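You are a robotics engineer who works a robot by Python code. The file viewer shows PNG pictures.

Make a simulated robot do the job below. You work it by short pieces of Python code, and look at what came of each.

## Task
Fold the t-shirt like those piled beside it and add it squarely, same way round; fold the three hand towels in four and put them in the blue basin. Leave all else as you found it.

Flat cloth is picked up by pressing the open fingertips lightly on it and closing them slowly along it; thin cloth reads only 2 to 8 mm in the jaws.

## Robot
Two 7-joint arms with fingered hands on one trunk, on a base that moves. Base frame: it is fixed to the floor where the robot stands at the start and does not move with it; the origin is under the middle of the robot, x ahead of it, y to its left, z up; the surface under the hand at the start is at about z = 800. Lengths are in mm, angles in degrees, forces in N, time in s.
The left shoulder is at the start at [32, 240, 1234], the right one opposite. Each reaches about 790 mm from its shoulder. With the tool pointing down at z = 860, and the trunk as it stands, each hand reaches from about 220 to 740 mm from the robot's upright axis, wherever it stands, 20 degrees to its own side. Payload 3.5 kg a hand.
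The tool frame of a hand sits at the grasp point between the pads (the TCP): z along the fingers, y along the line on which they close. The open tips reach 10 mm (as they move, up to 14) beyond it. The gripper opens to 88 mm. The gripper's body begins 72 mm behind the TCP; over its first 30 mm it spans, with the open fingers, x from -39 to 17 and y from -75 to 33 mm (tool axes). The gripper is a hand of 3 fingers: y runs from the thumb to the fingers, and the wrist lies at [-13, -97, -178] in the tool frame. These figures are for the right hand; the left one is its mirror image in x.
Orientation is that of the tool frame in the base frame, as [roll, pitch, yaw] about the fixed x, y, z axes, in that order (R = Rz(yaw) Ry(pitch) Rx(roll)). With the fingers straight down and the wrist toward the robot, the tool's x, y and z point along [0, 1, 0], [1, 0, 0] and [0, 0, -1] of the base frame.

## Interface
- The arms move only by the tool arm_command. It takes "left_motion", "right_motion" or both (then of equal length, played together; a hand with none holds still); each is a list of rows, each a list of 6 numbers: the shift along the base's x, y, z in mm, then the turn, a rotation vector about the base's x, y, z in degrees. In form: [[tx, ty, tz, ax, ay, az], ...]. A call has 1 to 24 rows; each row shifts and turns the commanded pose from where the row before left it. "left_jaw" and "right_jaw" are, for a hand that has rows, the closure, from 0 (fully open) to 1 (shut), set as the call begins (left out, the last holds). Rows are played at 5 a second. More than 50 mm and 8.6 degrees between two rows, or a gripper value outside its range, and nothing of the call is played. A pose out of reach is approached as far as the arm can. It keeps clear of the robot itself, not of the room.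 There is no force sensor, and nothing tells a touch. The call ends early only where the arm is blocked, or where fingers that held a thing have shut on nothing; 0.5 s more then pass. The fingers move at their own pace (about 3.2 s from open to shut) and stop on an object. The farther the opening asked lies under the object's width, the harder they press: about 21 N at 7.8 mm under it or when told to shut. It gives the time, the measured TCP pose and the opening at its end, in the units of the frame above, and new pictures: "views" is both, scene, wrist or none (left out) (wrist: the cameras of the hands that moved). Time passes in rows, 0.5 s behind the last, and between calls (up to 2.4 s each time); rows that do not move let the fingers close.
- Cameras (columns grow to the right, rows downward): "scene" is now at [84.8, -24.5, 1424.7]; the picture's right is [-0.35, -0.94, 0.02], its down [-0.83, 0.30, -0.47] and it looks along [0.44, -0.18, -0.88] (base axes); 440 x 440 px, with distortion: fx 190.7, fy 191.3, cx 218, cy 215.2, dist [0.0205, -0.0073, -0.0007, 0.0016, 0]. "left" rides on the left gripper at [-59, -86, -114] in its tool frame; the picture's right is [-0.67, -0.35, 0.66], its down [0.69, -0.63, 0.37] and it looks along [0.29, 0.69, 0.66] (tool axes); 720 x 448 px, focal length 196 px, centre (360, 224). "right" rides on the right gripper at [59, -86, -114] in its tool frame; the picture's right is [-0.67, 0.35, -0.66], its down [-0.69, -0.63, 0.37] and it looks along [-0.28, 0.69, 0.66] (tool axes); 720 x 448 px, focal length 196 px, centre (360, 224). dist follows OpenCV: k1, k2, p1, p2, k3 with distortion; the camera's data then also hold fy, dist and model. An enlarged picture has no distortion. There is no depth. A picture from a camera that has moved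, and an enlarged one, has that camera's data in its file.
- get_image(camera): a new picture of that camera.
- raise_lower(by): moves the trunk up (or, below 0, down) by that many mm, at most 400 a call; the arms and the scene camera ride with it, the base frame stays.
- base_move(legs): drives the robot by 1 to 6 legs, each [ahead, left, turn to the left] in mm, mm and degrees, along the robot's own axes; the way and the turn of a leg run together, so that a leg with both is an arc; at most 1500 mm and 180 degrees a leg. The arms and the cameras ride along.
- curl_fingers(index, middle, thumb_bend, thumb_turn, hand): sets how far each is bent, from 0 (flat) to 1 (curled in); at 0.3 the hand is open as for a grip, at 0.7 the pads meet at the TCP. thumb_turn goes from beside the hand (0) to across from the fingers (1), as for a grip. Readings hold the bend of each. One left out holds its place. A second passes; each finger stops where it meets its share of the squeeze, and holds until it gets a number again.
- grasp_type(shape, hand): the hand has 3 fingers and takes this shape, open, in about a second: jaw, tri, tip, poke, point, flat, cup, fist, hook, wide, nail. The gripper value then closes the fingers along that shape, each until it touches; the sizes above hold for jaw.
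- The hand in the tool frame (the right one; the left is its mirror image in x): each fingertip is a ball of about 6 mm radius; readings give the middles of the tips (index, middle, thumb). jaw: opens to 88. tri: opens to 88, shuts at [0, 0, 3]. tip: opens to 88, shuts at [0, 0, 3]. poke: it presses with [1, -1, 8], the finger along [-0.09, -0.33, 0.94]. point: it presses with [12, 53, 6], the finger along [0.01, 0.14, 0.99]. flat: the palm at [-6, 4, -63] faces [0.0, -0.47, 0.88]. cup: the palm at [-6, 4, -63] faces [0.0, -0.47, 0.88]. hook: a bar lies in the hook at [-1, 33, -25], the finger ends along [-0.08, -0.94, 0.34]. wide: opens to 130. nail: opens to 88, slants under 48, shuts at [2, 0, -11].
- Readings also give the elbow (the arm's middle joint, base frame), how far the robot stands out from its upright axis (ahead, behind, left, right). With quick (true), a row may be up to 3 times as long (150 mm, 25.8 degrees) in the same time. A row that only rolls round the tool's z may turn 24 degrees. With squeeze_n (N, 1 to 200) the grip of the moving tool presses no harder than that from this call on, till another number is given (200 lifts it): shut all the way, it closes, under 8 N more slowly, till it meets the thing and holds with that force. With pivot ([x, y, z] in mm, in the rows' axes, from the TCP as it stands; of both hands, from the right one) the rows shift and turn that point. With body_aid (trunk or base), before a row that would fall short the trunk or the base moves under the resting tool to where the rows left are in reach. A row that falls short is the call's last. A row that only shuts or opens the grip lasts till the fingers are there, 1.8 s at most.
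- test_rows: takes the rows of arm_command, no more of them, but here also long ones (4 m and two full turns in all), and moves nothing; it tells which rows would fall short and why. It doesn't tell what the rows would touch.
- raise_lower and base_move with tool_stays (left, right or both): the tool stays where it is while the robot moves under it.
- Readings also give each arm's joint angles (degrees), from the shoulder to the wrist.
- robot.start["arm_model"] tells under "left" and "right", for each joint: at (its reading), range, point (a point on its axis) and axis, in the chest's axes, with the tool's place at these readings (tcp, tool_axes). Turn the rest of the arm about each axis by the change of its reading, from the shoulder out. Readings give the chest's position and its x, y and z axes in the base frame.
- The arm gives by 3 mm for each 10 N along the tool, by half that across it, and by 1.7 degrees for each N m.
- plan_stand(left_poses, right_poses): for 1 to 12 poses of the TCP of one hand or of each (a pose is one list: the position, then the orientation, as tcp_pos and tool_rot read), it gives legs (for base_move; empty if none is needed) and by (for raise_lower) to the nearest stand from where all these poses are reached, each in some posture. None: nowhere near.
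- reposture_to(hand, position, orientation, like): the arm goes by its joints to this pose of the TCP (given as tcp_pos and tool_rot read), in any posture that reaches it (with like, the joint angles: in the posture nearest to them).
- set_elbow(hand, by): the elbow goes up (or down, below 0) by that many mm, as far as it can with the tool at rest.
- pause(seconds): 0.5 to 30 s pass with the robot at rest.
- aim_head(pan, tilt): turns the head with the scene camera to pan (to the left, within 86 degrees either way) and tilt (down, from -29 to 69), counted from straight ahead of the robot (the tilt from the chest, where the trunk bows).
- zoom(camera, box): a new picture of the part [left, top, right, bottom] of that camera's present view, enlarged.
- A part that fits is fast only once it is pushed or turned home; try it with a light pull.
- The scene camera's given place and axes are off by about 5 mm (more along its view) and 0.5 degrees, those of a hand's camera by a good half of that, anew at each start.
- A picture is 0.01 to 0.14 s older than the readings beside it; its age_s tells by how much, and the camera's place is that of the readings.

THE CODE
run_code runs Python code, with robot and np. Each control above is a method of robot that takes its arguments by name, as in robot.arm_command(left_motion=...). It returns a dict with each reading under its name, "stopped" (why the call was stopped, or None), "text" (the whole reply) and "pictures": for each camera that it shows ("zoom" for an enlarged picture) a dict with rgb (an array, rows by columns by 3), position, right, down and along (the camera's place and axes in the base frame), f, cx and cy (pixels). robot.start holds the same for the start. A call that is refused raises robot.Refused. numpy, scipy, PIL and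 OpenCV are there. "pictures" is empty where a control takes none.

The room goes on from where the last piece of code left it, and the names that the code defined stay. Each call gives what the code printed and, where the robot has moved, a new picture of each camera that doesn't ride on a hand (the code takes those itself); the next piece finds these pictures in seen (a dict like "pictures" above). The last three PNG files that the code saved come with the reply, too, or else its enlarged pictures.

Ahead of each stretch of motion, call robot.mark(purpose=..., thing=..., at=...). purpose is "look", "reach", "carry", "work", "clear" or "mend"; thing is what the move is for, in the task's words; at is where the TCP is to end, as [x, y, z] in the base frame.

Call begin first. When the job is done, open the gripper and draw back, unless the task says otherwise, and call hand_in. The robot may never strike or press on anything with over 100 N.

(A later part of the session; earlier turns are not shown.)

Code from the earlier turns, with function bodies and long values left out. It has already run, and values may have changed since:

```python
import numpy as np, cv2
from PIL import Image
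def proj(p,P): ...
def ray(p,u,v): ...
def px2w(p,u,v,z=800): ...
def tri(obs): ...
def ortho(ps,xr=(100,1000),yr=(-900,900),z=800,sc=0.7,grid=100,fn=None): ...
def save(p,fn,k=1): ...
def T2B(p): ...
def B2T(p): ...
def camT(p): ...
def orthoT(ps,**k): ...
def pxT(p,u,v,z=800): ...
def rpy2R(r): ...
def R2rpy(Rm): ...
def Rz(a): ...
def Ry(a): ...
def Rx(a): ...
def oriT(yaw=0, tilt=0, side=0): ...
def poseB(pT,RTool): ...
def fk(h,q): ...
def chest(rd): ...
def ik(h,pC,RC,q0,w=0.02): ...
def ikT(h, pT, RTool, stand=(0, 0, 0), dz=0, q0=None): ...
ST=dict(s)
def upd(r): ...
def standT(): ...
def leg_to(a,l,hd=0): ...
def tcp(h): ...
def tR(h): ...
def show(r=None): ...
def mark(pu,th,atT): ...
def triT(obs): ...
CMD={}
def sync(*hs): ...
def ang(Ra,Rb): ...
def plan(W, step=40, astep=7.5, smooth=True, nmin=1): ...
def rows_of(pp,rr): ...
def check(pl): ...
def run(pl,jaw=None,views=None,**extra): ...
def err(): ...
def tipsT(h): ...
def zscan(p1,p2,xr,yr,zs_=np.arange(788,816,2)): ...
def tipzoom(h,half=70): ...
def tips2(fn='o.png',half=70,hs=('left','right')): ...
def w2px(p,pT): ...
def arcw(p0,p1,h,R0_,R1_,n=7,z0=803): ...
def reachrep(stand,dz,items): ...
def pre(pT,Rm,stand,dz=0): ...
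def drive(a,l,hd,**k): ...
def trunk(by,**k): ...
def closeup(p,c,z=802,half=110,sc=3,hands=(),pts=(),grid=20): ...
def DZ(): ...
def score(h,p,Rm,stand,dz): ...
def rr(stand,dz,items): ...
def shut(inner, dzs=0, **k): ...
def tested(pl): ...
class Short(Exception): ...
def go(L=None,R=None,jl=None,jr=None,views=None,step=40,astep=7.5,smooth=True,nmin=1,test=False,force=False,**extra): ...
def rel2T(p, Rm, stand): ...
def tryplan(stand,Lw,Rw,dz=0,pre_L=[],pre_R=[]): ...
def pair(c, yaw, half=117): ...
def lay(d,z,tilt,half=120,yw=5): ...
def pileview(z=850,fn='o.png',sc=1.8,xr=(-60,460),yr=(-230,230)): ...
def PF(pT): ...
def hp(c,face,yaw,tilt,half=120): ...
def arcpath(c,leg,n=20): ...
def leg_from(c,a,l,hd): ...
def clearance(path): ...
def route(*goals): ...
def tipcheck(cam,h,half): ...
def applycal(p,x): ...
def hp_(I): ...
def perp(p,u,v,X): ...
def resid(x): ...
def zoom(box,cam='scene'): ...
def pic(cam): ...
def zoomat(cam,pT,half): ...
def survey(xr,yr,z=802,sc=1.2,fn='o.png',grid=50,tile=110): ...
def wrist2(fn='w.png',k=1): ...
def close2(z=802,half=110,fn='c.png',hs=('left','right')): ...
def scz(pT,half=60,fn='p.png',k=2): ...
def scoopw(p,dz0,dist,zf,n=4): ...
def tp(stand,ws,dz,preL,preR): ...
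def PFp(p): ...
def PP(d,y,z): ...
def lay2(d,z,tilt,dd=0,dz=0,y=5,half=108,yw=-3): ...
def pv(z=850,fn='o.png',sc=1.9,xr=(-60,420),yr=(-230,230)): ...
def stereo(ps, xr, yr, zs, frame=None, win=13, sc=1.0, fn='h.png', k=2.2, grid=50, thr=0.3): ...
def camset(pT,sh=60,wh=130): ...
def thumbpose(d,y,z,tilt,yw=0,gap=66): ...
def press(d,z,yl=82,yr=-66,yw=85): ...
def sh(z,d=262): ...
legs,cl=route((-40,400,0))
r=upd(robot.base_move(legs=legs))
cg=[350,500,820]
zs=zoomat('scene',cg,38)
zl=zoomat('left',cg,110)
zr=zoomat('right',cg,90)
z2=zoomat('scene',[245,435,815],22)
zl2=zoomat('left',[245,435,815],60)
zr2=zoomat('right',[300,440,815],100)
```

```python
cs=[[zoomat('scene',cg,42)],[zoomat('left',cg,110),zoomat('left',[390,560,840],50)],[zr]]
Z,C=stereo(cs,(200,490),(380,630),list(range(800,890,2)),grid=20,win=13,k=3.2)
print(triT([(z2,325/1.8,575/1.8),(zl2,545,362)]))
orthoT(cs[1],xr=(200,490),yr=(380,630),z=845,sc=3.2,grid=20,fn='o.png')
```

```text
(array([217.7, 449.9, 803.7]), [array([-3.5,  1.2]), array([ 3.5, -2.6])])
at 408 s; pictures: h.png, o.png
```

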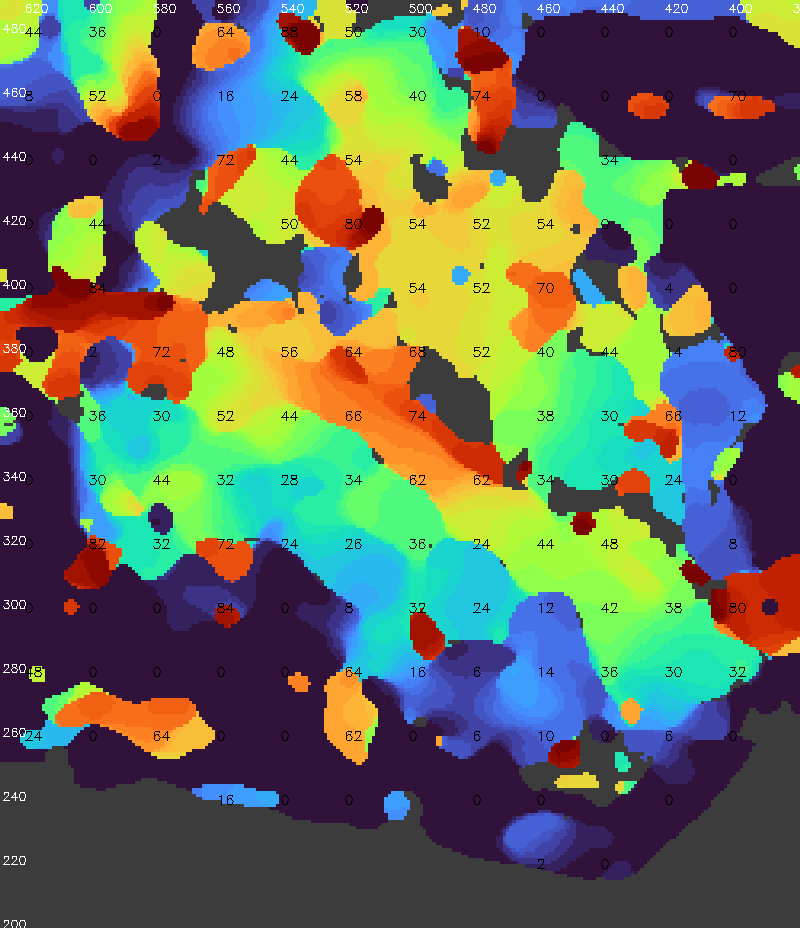

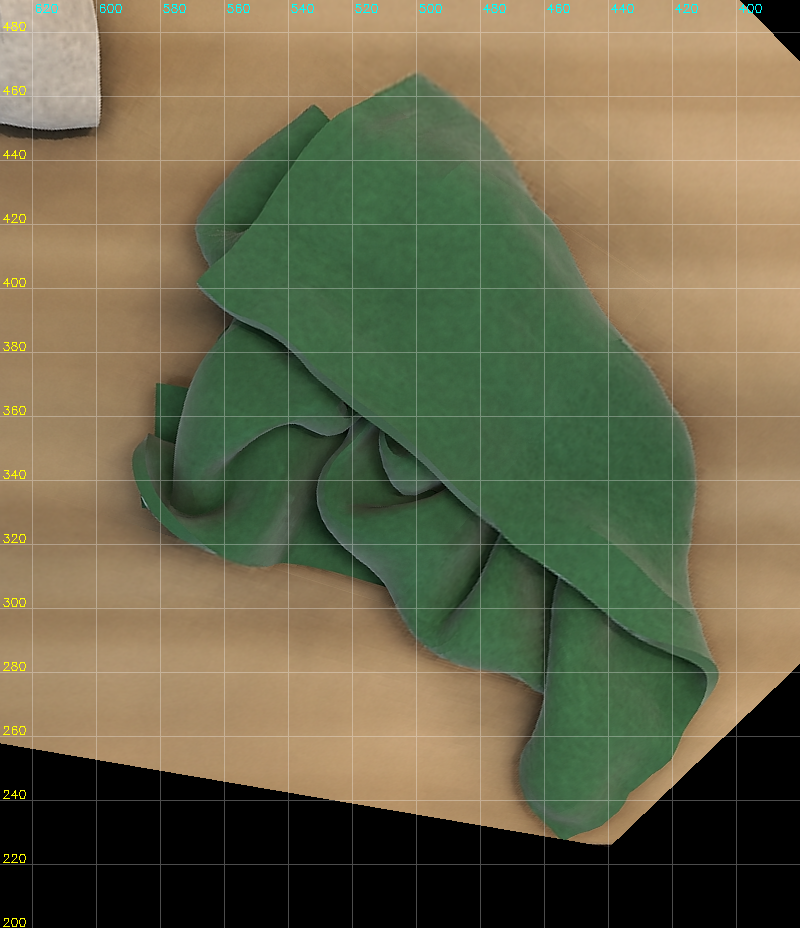

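```python
def dirv(y): return Rz(y)@np.array([1.,0,0])
yA=-108;RA=oriT(yA,28);RB=oriT(5,0)
pA=np.array([408,557,858.]);pB=np.array([243,447,810.])
Lw=[(pA-dirv(yA)*45+[0,0,60],RA),(pA-dirv(yA)*25+[0,0,4],RA),(pA,RA),(pA+dirv(yA)*12,RA)]
Rw=[(pB+[0,0,110],RB),(pB+[0,0,50],RB),(pB+[0,0,20],RB),(pB,RB)]
def tp2(stand,Lw,Rw,dz=0,preL=[],preR=[]):
    W={}
    if Lw: W['left']=preL+[pre(w[0],w[1],stand,dz) for w in Lw]
    if Rw: W['right']=preR+[pre(w[0],w[1],stand,dz) for w in Rw]
    pl=plan(W,45,8);ok,t=tested(pl)
    print(stand,dz,len(pl[list(pl)[0]][0])-1,'OK' if ok else [x[:105] for x in t.split('\n') if 'fall short' in x]);return ok
for s in [(-110,520,-22),(-120,500,-20),(-130,540,-25),(-110,560,-30),(-120,480,-10)]:
    tp2(s,Lw,Rw);print(route(s)[1])
```

```text
(-110, 520, -22) 0 15 OK
(176, 77)
(-120, 500, -20) 0 15 OK
(188, 77)
(-130, 540, -25) 0 15 OK
(177, 78)
(-110, 560, -30) 0 14 OK
(167, 77)
(-120, 480, -10) 0 16 OK
(172, 78)
at 408 s; pictures: scene
```

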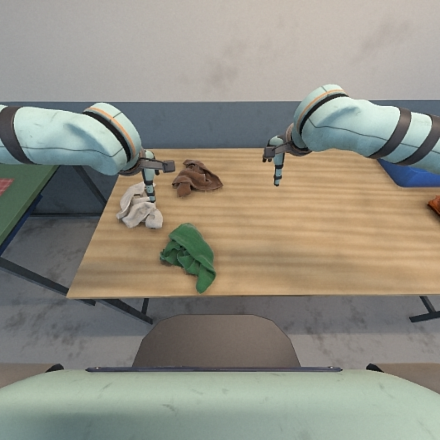

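```python
mark('reach','green hand towel',list(pA))
drive(-120,485,-10)
go(Lw[:2],Rw[:2],jl=0.52,jr=0.55,step=[45,20])
print(standT(),tipsT('left').round(1),tipsT('right').round(1))
tips2('p.png',half=90);G=close2(z=805,half=70,hs=('right',));save(zoomat('scene',[330,510,830],42),'s.png',2)
```

```text
[-123.03367896  477.3105633    -9.4       ] [[403.2 559.5 873. ]
 [415.5 554.5 871.6]
 [422.1 602.9 847.1]] [[268.1 454.2 858.2]
 [267.4 440.7 857.8]
 [215.5 444.8 858.5]]
at 414 s; pictures: scene, p.png, c.png, s.png
```

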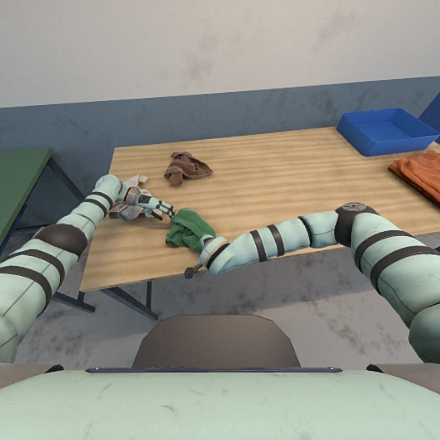

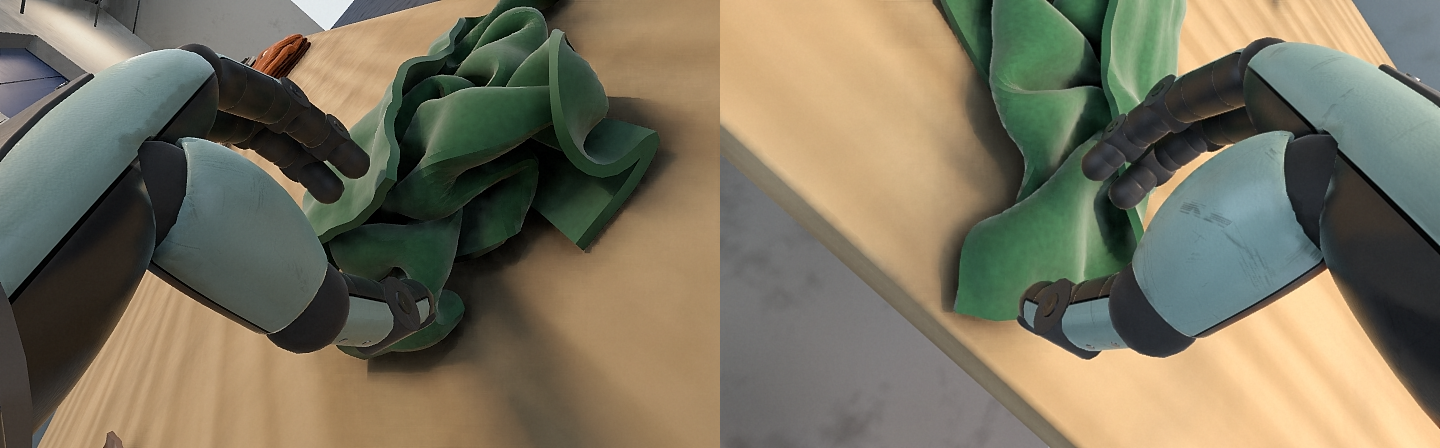

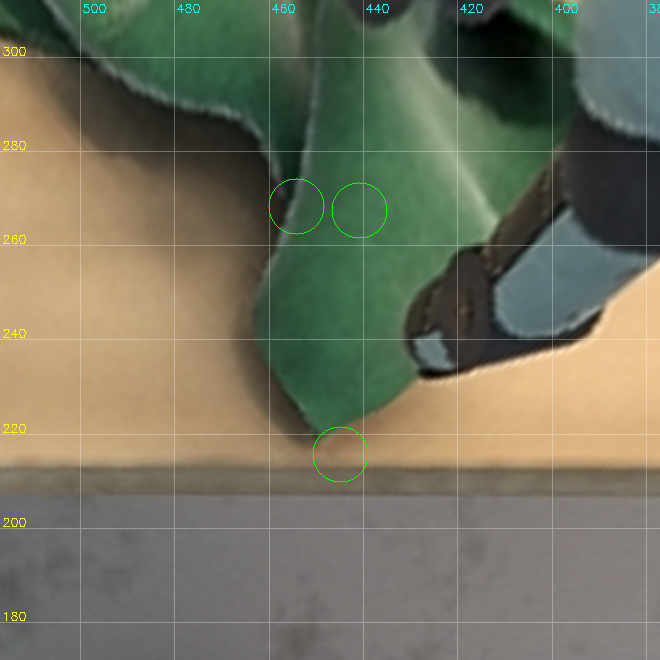

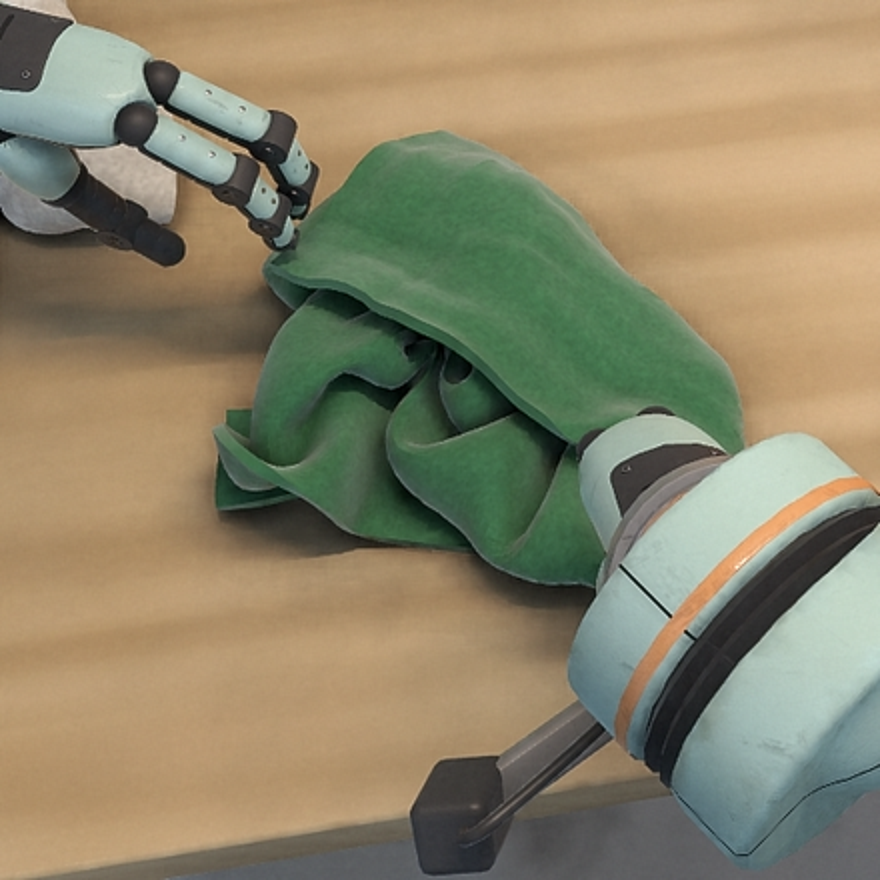

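```python
za=zoomat('left',[402,562,850],40);zb=zoomat('scene',[402,562,850],14)
ims=[]
for z in (za,zb):
    im=z['rgb'].copy()
    u,v=w2px(z,[400,565,856]);cv2.circle(im,(int(u),int(v)),4,(255,0,0),1)
    ims.append(cv2.resize(im,(int(im.shape[1]*600/im.shape[0]),600)))
Image.fromarray(np.hstack(ims)).save('p.png')
```

```text
at 414 s; pictures: p.png
```

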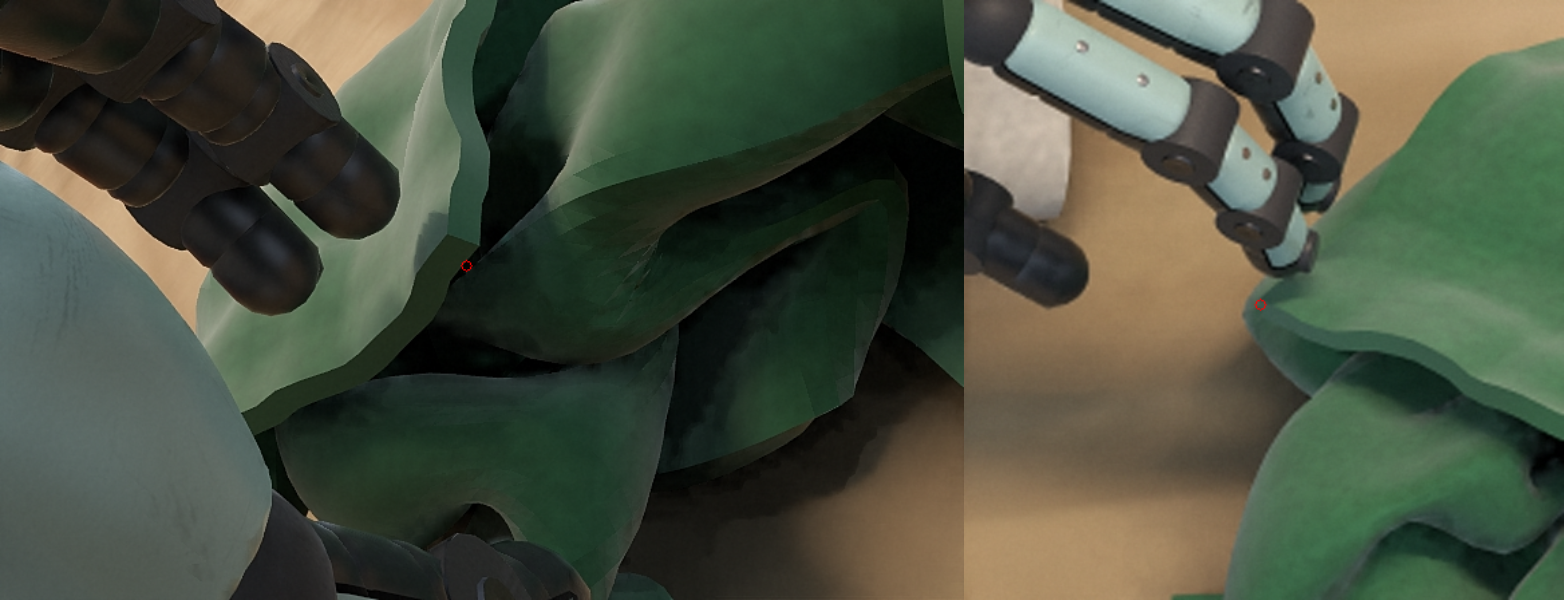

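```python
RB=oriT(-4,7)
mark('reach','green hand towel',[401,545,856])
go([([410,570,858],RA),([405,559,856.5],)],[([246,444,830],RB),([246,444,812.5],)],step=[14,9])
print(tipsT('left').round(1),tipsT('right').round(1))
tips2('s.png',half=80)
go([([400,543,856],)],[([263,443,811],)],jl=1,jr=1,nmin=8)
print(tipsT('left').round(1),tipsT('right').round(1),ST['left_finger_gap'],ST['right_finger_gap'])
mark('work','green hand towel',[400,560,950])
go([([400,545,875],),([398,565,935],oriT(-100,20))],[([263,443,830],),([262,420,900],oriT(20,8))],step=[10,22])
print(ST['left_finger_gap'],ST['right_finger_gap'])
tips2('p.png',half=130);save(zoomat('scene',[330,500,860],48),'o.png',2)
```

```text
[[392.8 537.3 867.7]
 [405.1 532.4 866.3]
 [411.8 580.8 841.8]] [[272.5 447.2 815.8]
 [270.9 432.4 813.9]
 [219.5 446.1 809.4]]
[[391.8 540.6 855.4]
 [405.9 536.5 854. ]
 [401.2 548.4 848.4]] [[271.5 447.6 813.1]
 [269.6 433.1 812.3]
 [251.1 443.8 811.1]] 0.0 1.5
0.0 0.0
at 420 s; pictures: scene, s.png, p.png, o.png
```

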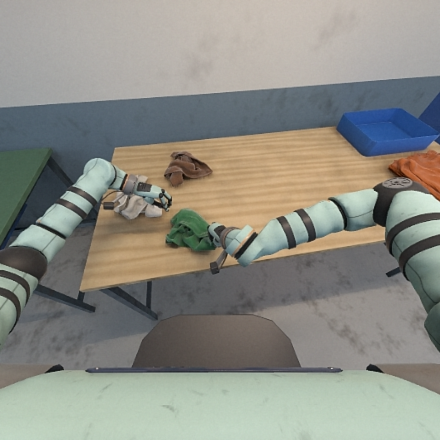

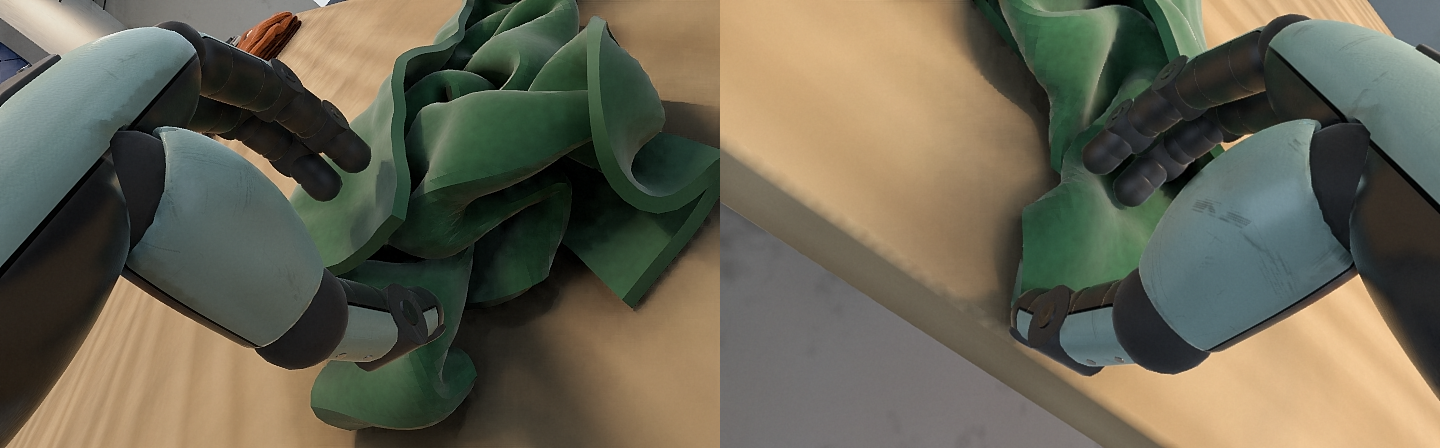

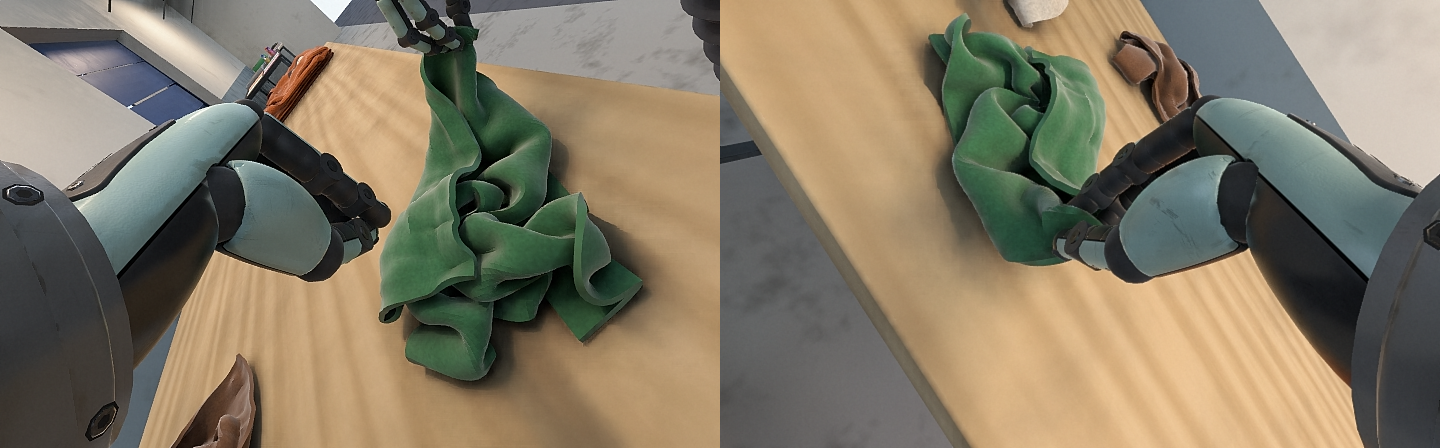

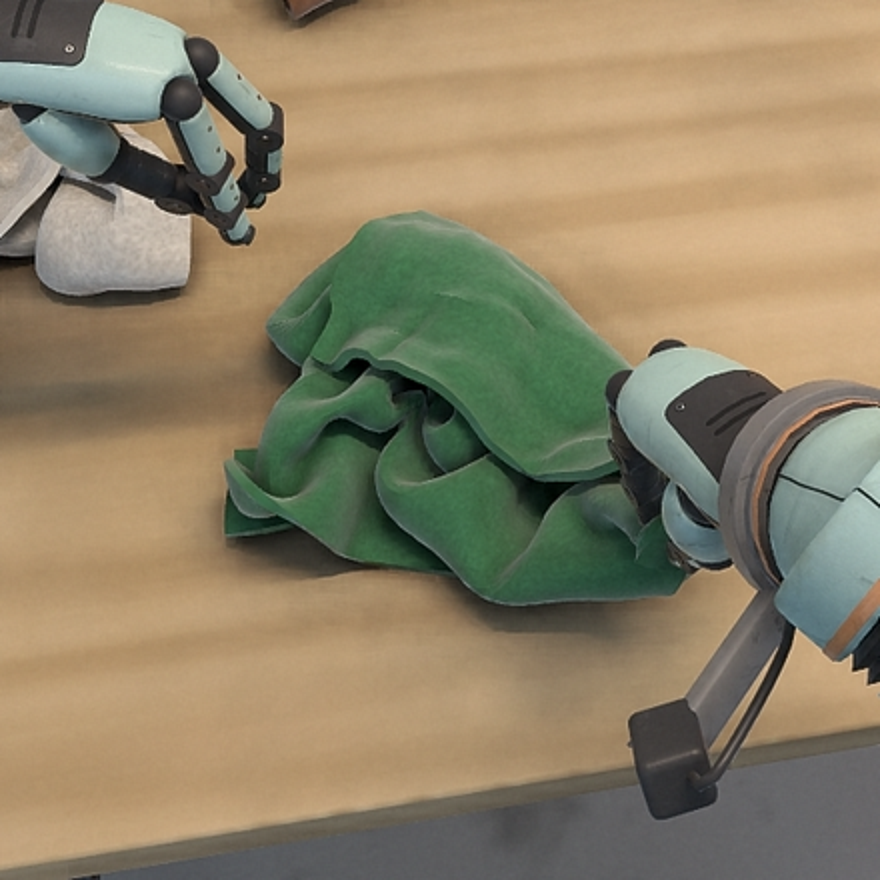

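```python
za=zoomat('left',[398,548,850],45);zb=zoomat('scene',[398,548,850],16);zc=zoomat('right',[398,548,850],30)
def trio(zs,fn='p.png',P=[],H=500):
    ims=[]
    for z in zs:
        if z is None: continue
        im=z['rgb'].copy()
        for q in P:
            u,v=w2px(z,q)
            if np.isfinite(u): cv2.circle(im,(int(u),int(v)),4,(255,0,0),1)
        ims.append(im if im.shape[0]==448 else np.pad(im,((0,8),(0,0),(0,0))))
    Image.fromarray(np.hstack(ims)).save(fn)
trio([za,zb,zc],P=[[398,548,855]])
tips2('s.png',half=60,hs=('right',))
```

```text
at 420 s; pictures: p.png, s.png
```

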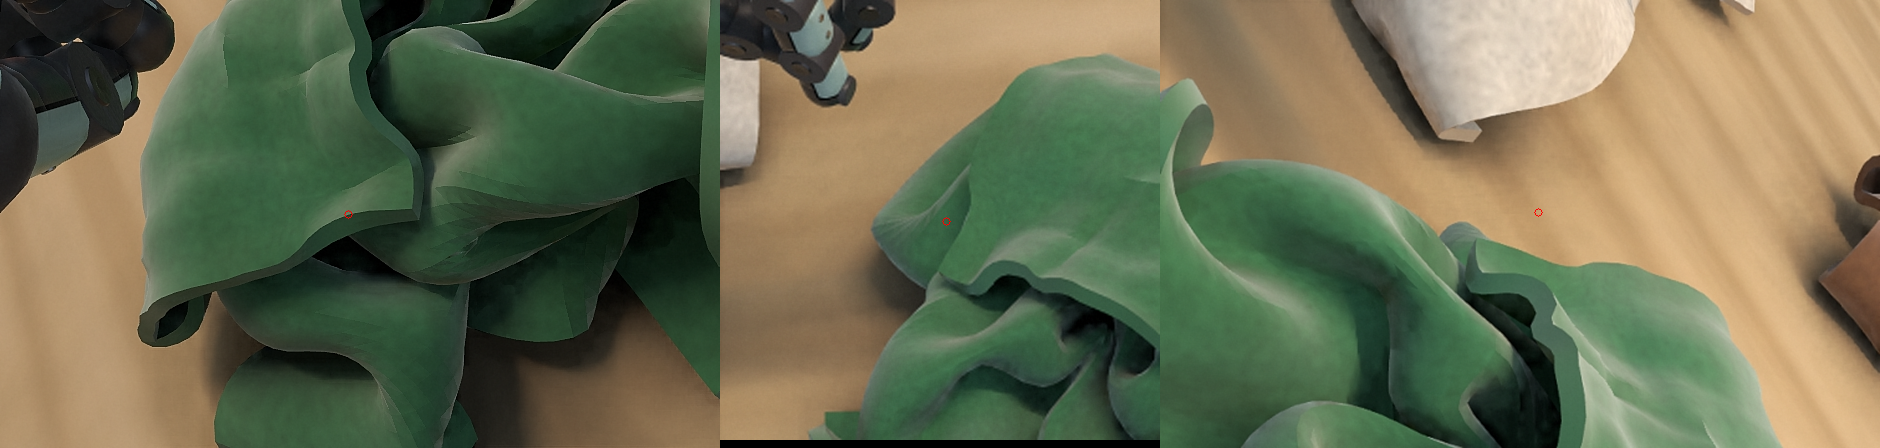

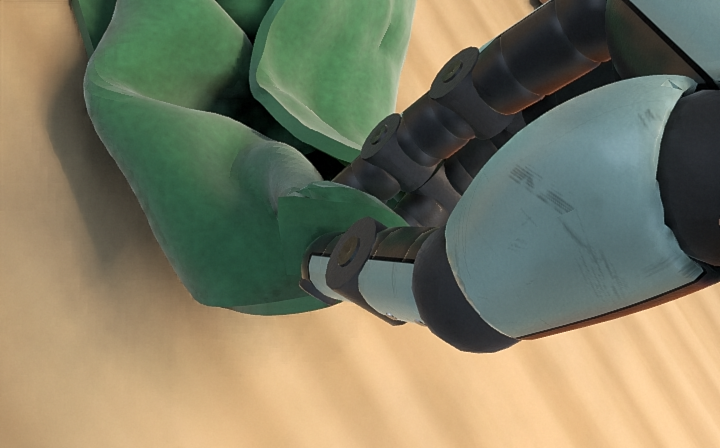

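```python
print(triT([(za,418,212),(zb,220,274)]),triT([(za,418,212),(zb,220,274),(zc,310,250)]))
print(triT([(za,345,216),(zb,243,235)]),triT([(za,368,100),(zb,300,258)]))
cs=[[zoomat('scene',[395,535,850],24)],[zoomat('left',[395,535,850],70)],[zoomat('right',[395,535,850],50)]]
Z,C=stereo(cs[:2],(340,460),(470,600),list(range(810,880,1)),grid=10,win=11,k=6,thr=0.35)
orthoT(cs[1],xr=(340,460),yr=(470,600),z=852,sc=6,grid=10,fn='o.png')
```

```text
(array([388.2, 551.7, 845.4]), [array([ 1.3, -0.1]), array([ 0.3, -0.9])]) (array([389. , 550.3, 843.2]), [array([0.8, 3. ]), array([6.7, 0.2]), array([-2.4, -7.9])])
(array([398.7, 544.1, 849.6]), [array([ 7.7, -0.8]), array([ 1.3, -5.6])]) (array([380.4, 529.5, 855.5]), [array([-8.5,  0.9]), array([-1.8,  6.5])])
at 420 s; pictures: h.png, o.png
```

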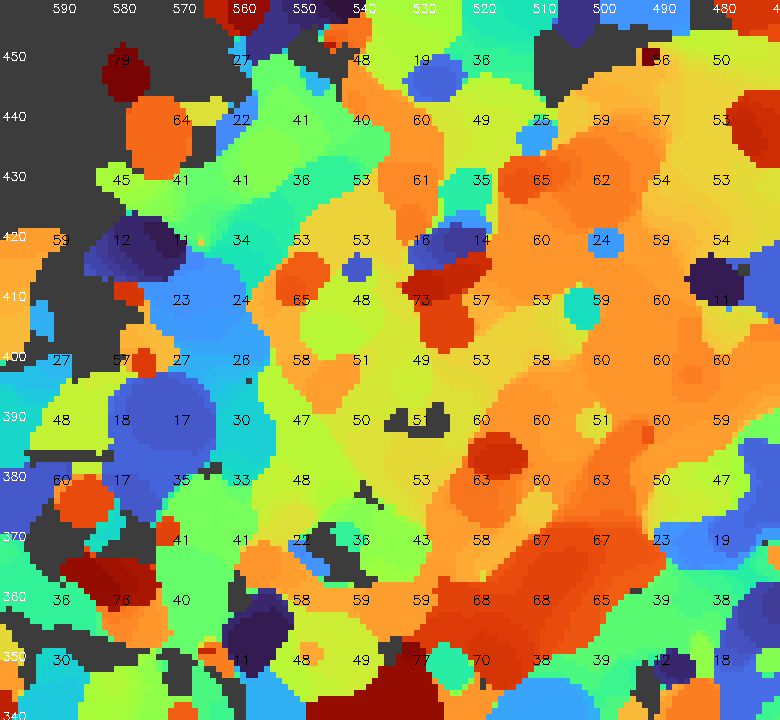

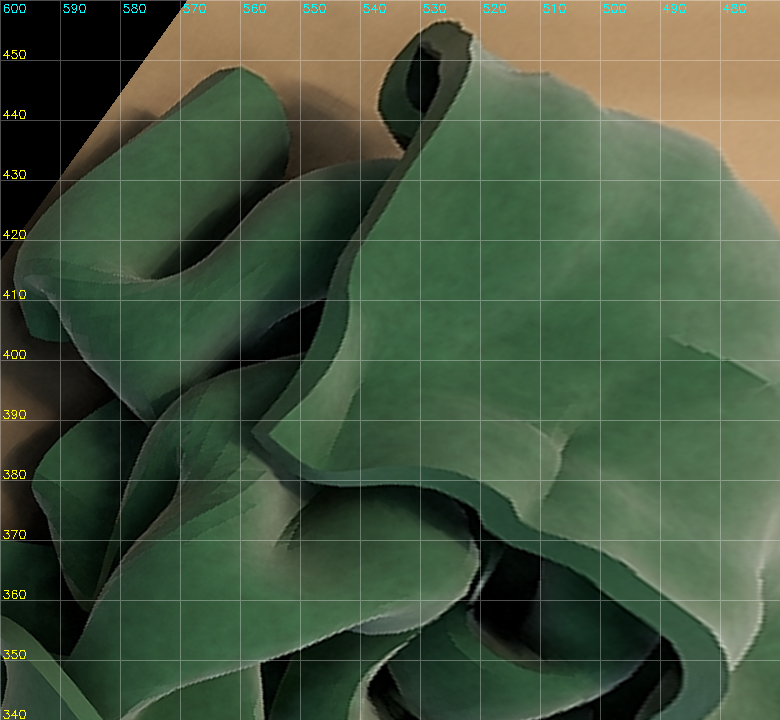

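```python
def ptips(f,yaw,tilt,sp):  # pose from the fingers' tip centre
    R_=oriT(yaw,tilt);return np.array(f,float)-R_@np.array([0,sp/2,3.5]),R_
def closew(p,R_,sp,dz=0,end=15): # TCP that keeps the fingers still (dz: their extra descent)
    return p+R_@np.array([0,(sp-end)/2,0])+[0,0,dz]
mark('mend','green hand towel',[400,515,855])
pa,Ra=ptips([397,508,854],-105,20,53)
go([(pa+[2,10,38],Ra),(pa+[1,4,12],),(pa,)],None,jl=0.54,step=[9,10,8])
print(tipsT('left').round(1));tips2('s.png',half=80,hs=('left',))
go([(closew(pa,Ra,53,-1),)],None,jl=1,nmin=8)
print(tipsT('left').round(1),ST['left_finger_gap']);tips2('w.png',half=80,hs=('left',))
p=CMD['left'][0]
go([(p+[0,2,15],),(p+[0,25,75],oriT(-100,15))],None,step=[8,22])
print(ST['left_finger_gap']);tips2('p.png',half=130)
```

```text
[[391.8 510.4 853.2]
 [405.  505.4 853.6]
 [410.  557.1 835.3]]
[[392.3 513.9 851.6]
 [407.  511.6 850.1]
 [401.7 527.8 845.6]] 0.0
0.0
at 426 s; pictures: scene, s.png, w.png, p.png
```

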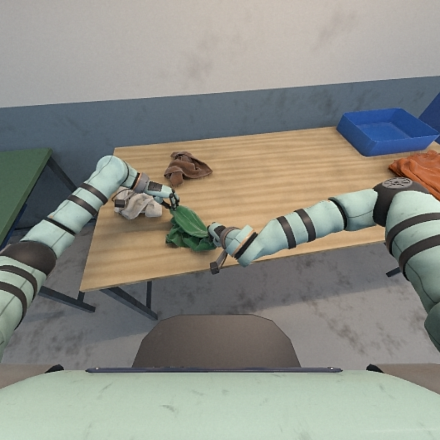

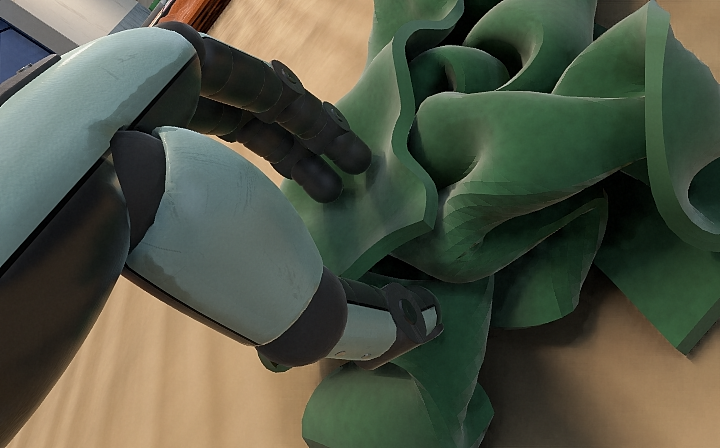

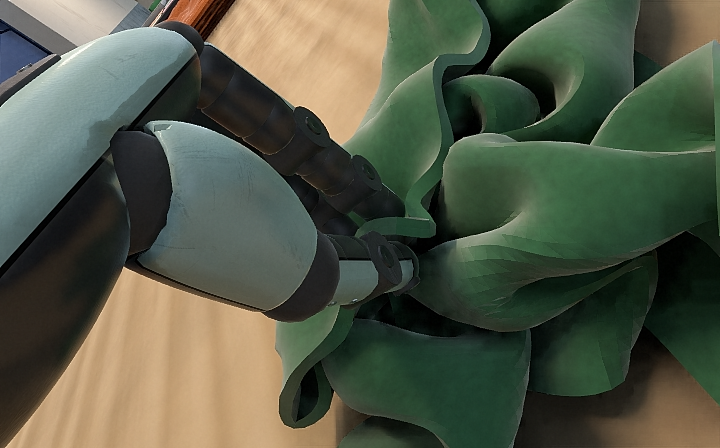

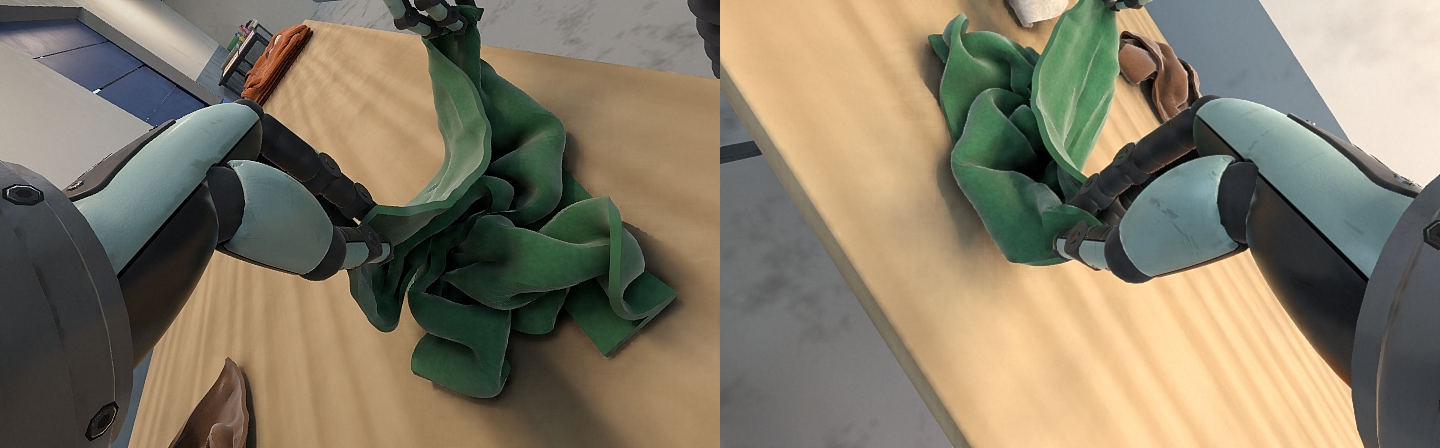

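```python
def hp2(c,face,half,yw=60,tilt=15,ywr=None):
    a,b=pair(c,face,half);return (a,oriT(face-yw,tilt)),(b,oriT(face+(yw if ywr is None else ywr),tilt))
mark('work','green hand towel',[320,430,1230])
ws=[hp2([335,465,1030],-28,108,yw=60,tilt=15,ywr=62),hp2([330,440,1140],-14,115,tilt=22),hp2([330,425,1240],-10,118,tilt=28)]
go([w[0] for w in ws],[w[1] for w in ws],step=35)
print(ST['left_finger_gap'],ST['right_finger_gap'])
G=wrist2();z=zoomat('scene',[330,425,1050],110);save(z,'s.png',2)
```

```text
0.0 0.0
at 430 s; pictures: scene, w.png, s.png
```

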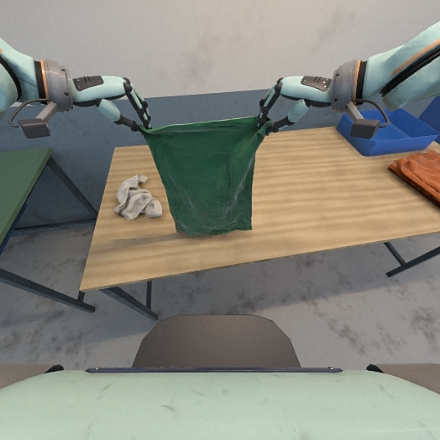

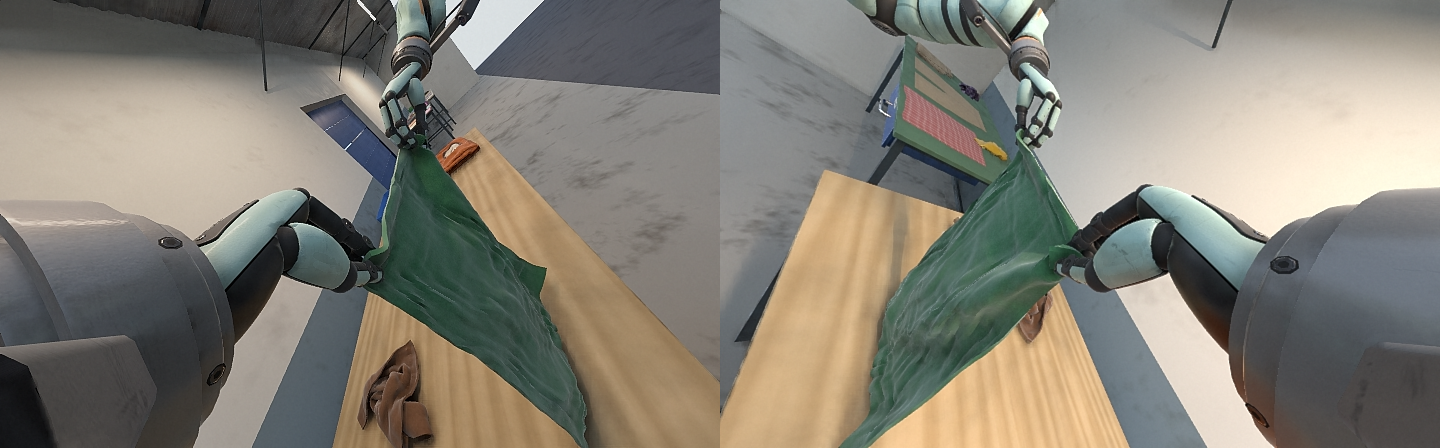

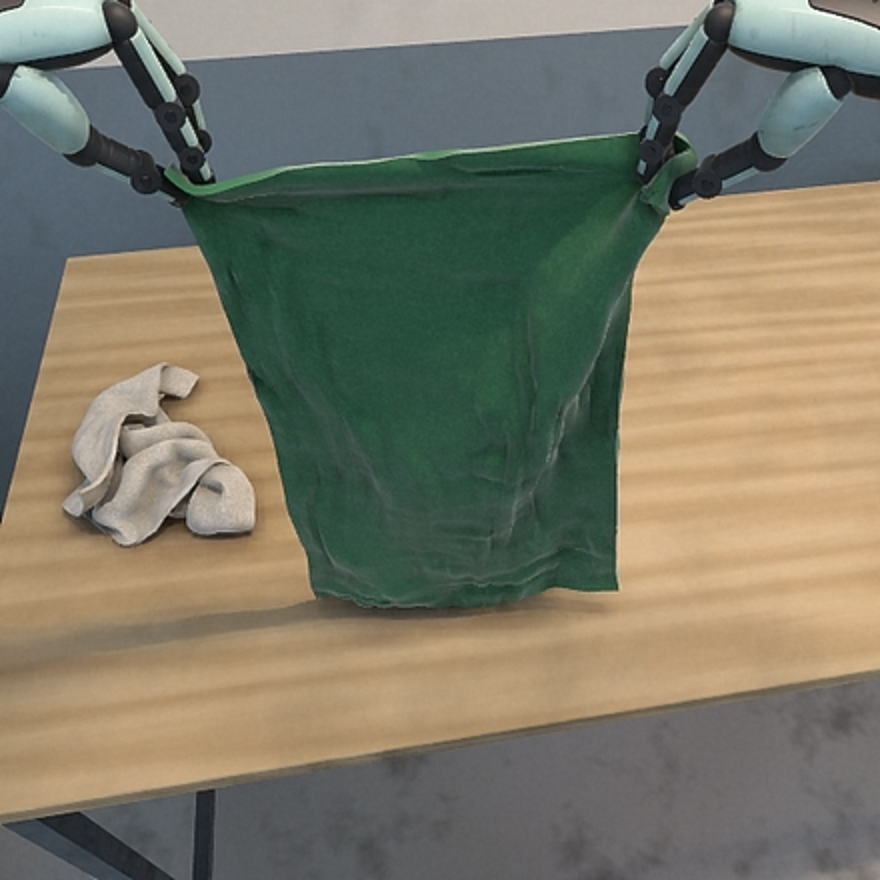

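```python
print(tcp('left'),tcp('right'))
print(triT([(z,618/2,590/2),(G[0],546,268)]))
zr=zoomat('right',[340,560,820],90);zl=zoomat('left',[330,400,820],120);zs=zoomat('scene',[330,425,815],45)
trio([zs,zl,zr]);print(pxT(z,314/2,598/2,815),pxT(z,618/2,590/2,815))
```

```text
[ 349.44044993  541.19207492 1240.6       ] [ 308.44450473  308.41335493 1241.1       ]
(array([298.3, 283.4, 852.1]), [array([-2.3,  4. ]), array([-4.9, -2. ])])
[366.53765977 551.93170376 815.        ] [326.82526649 265.48044131 815.        ]
at 432 s; pictures: p.png
```

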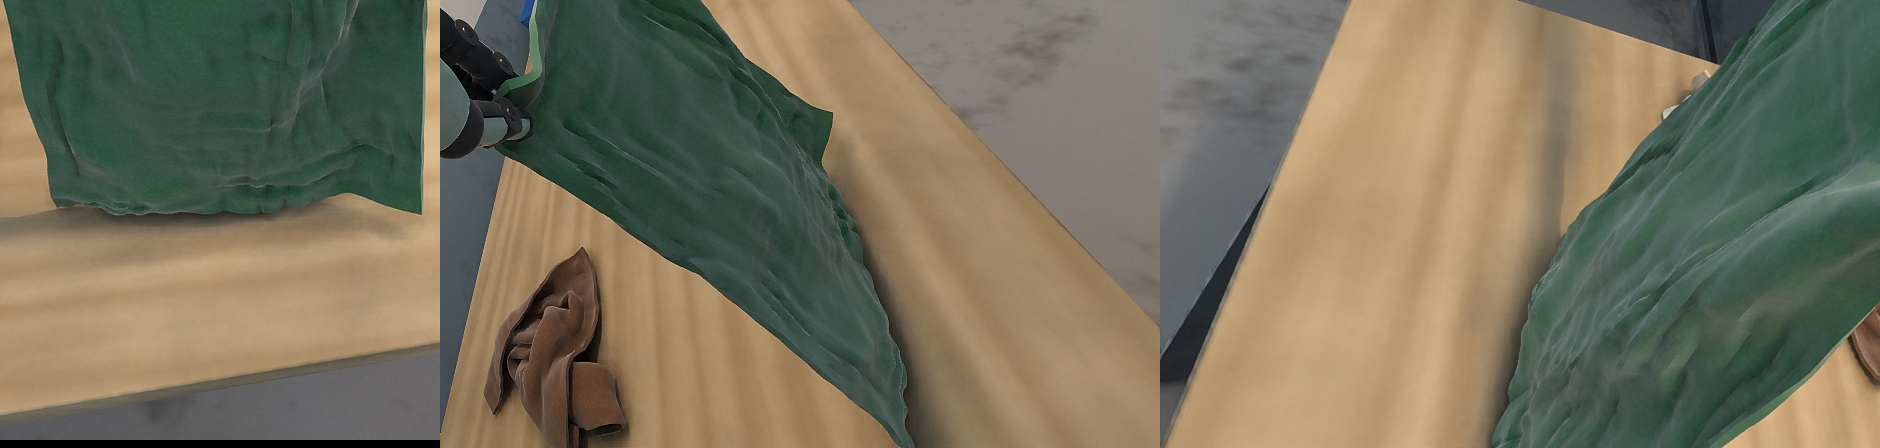

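```python
print(triT([(zs,421,213),(zl,393,113)]))
zl2=zoomat('left',[360,545,825],60);zr2=zoomat('right',[360,545,825],50);zs2=zoomat('scene',[360,545,825],20)
trio([zs2,zl2,zr2],P=[[366,552,815],[352,549,835]])
```

```text
(array([296.6, 282.4, 842. ]), [array([-0.4,  0.8]), array([-0.8, -0.3])])
at 432 s; pictures: p.png
```

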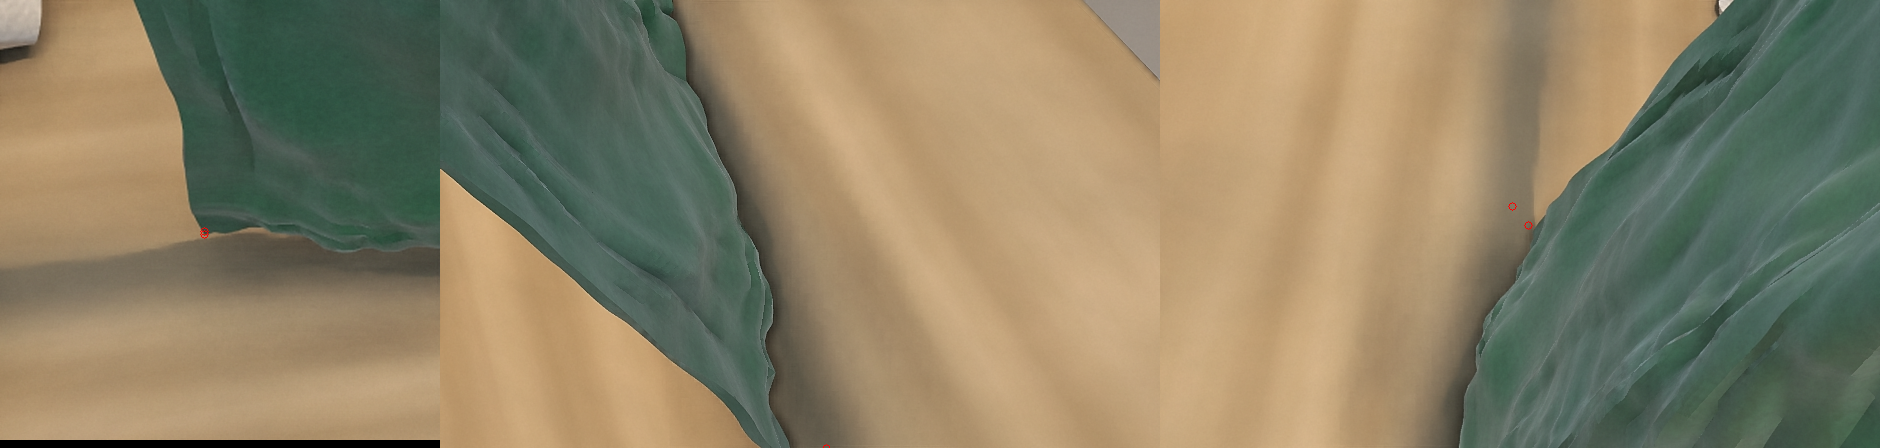

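```python
w=hp2([320,415,1310],-14,119,tilt=32)
go([w[0]],[(w[1][0]-[0,0,12],w[1][1])],step=22)
G=wrist2();z=zoomat('scene',[330,415,1000],100);save(z,'s.png',2)
zr=zoomat('right',[330,480,860],100);zl=zoomat('left',[320,420,860],130);zs=zoomat('scene',[325,420,860],48)
trio([zs,zl,zr])
```

```text
at 435 s; pictures: scene, w.png, s.png, p.png
```

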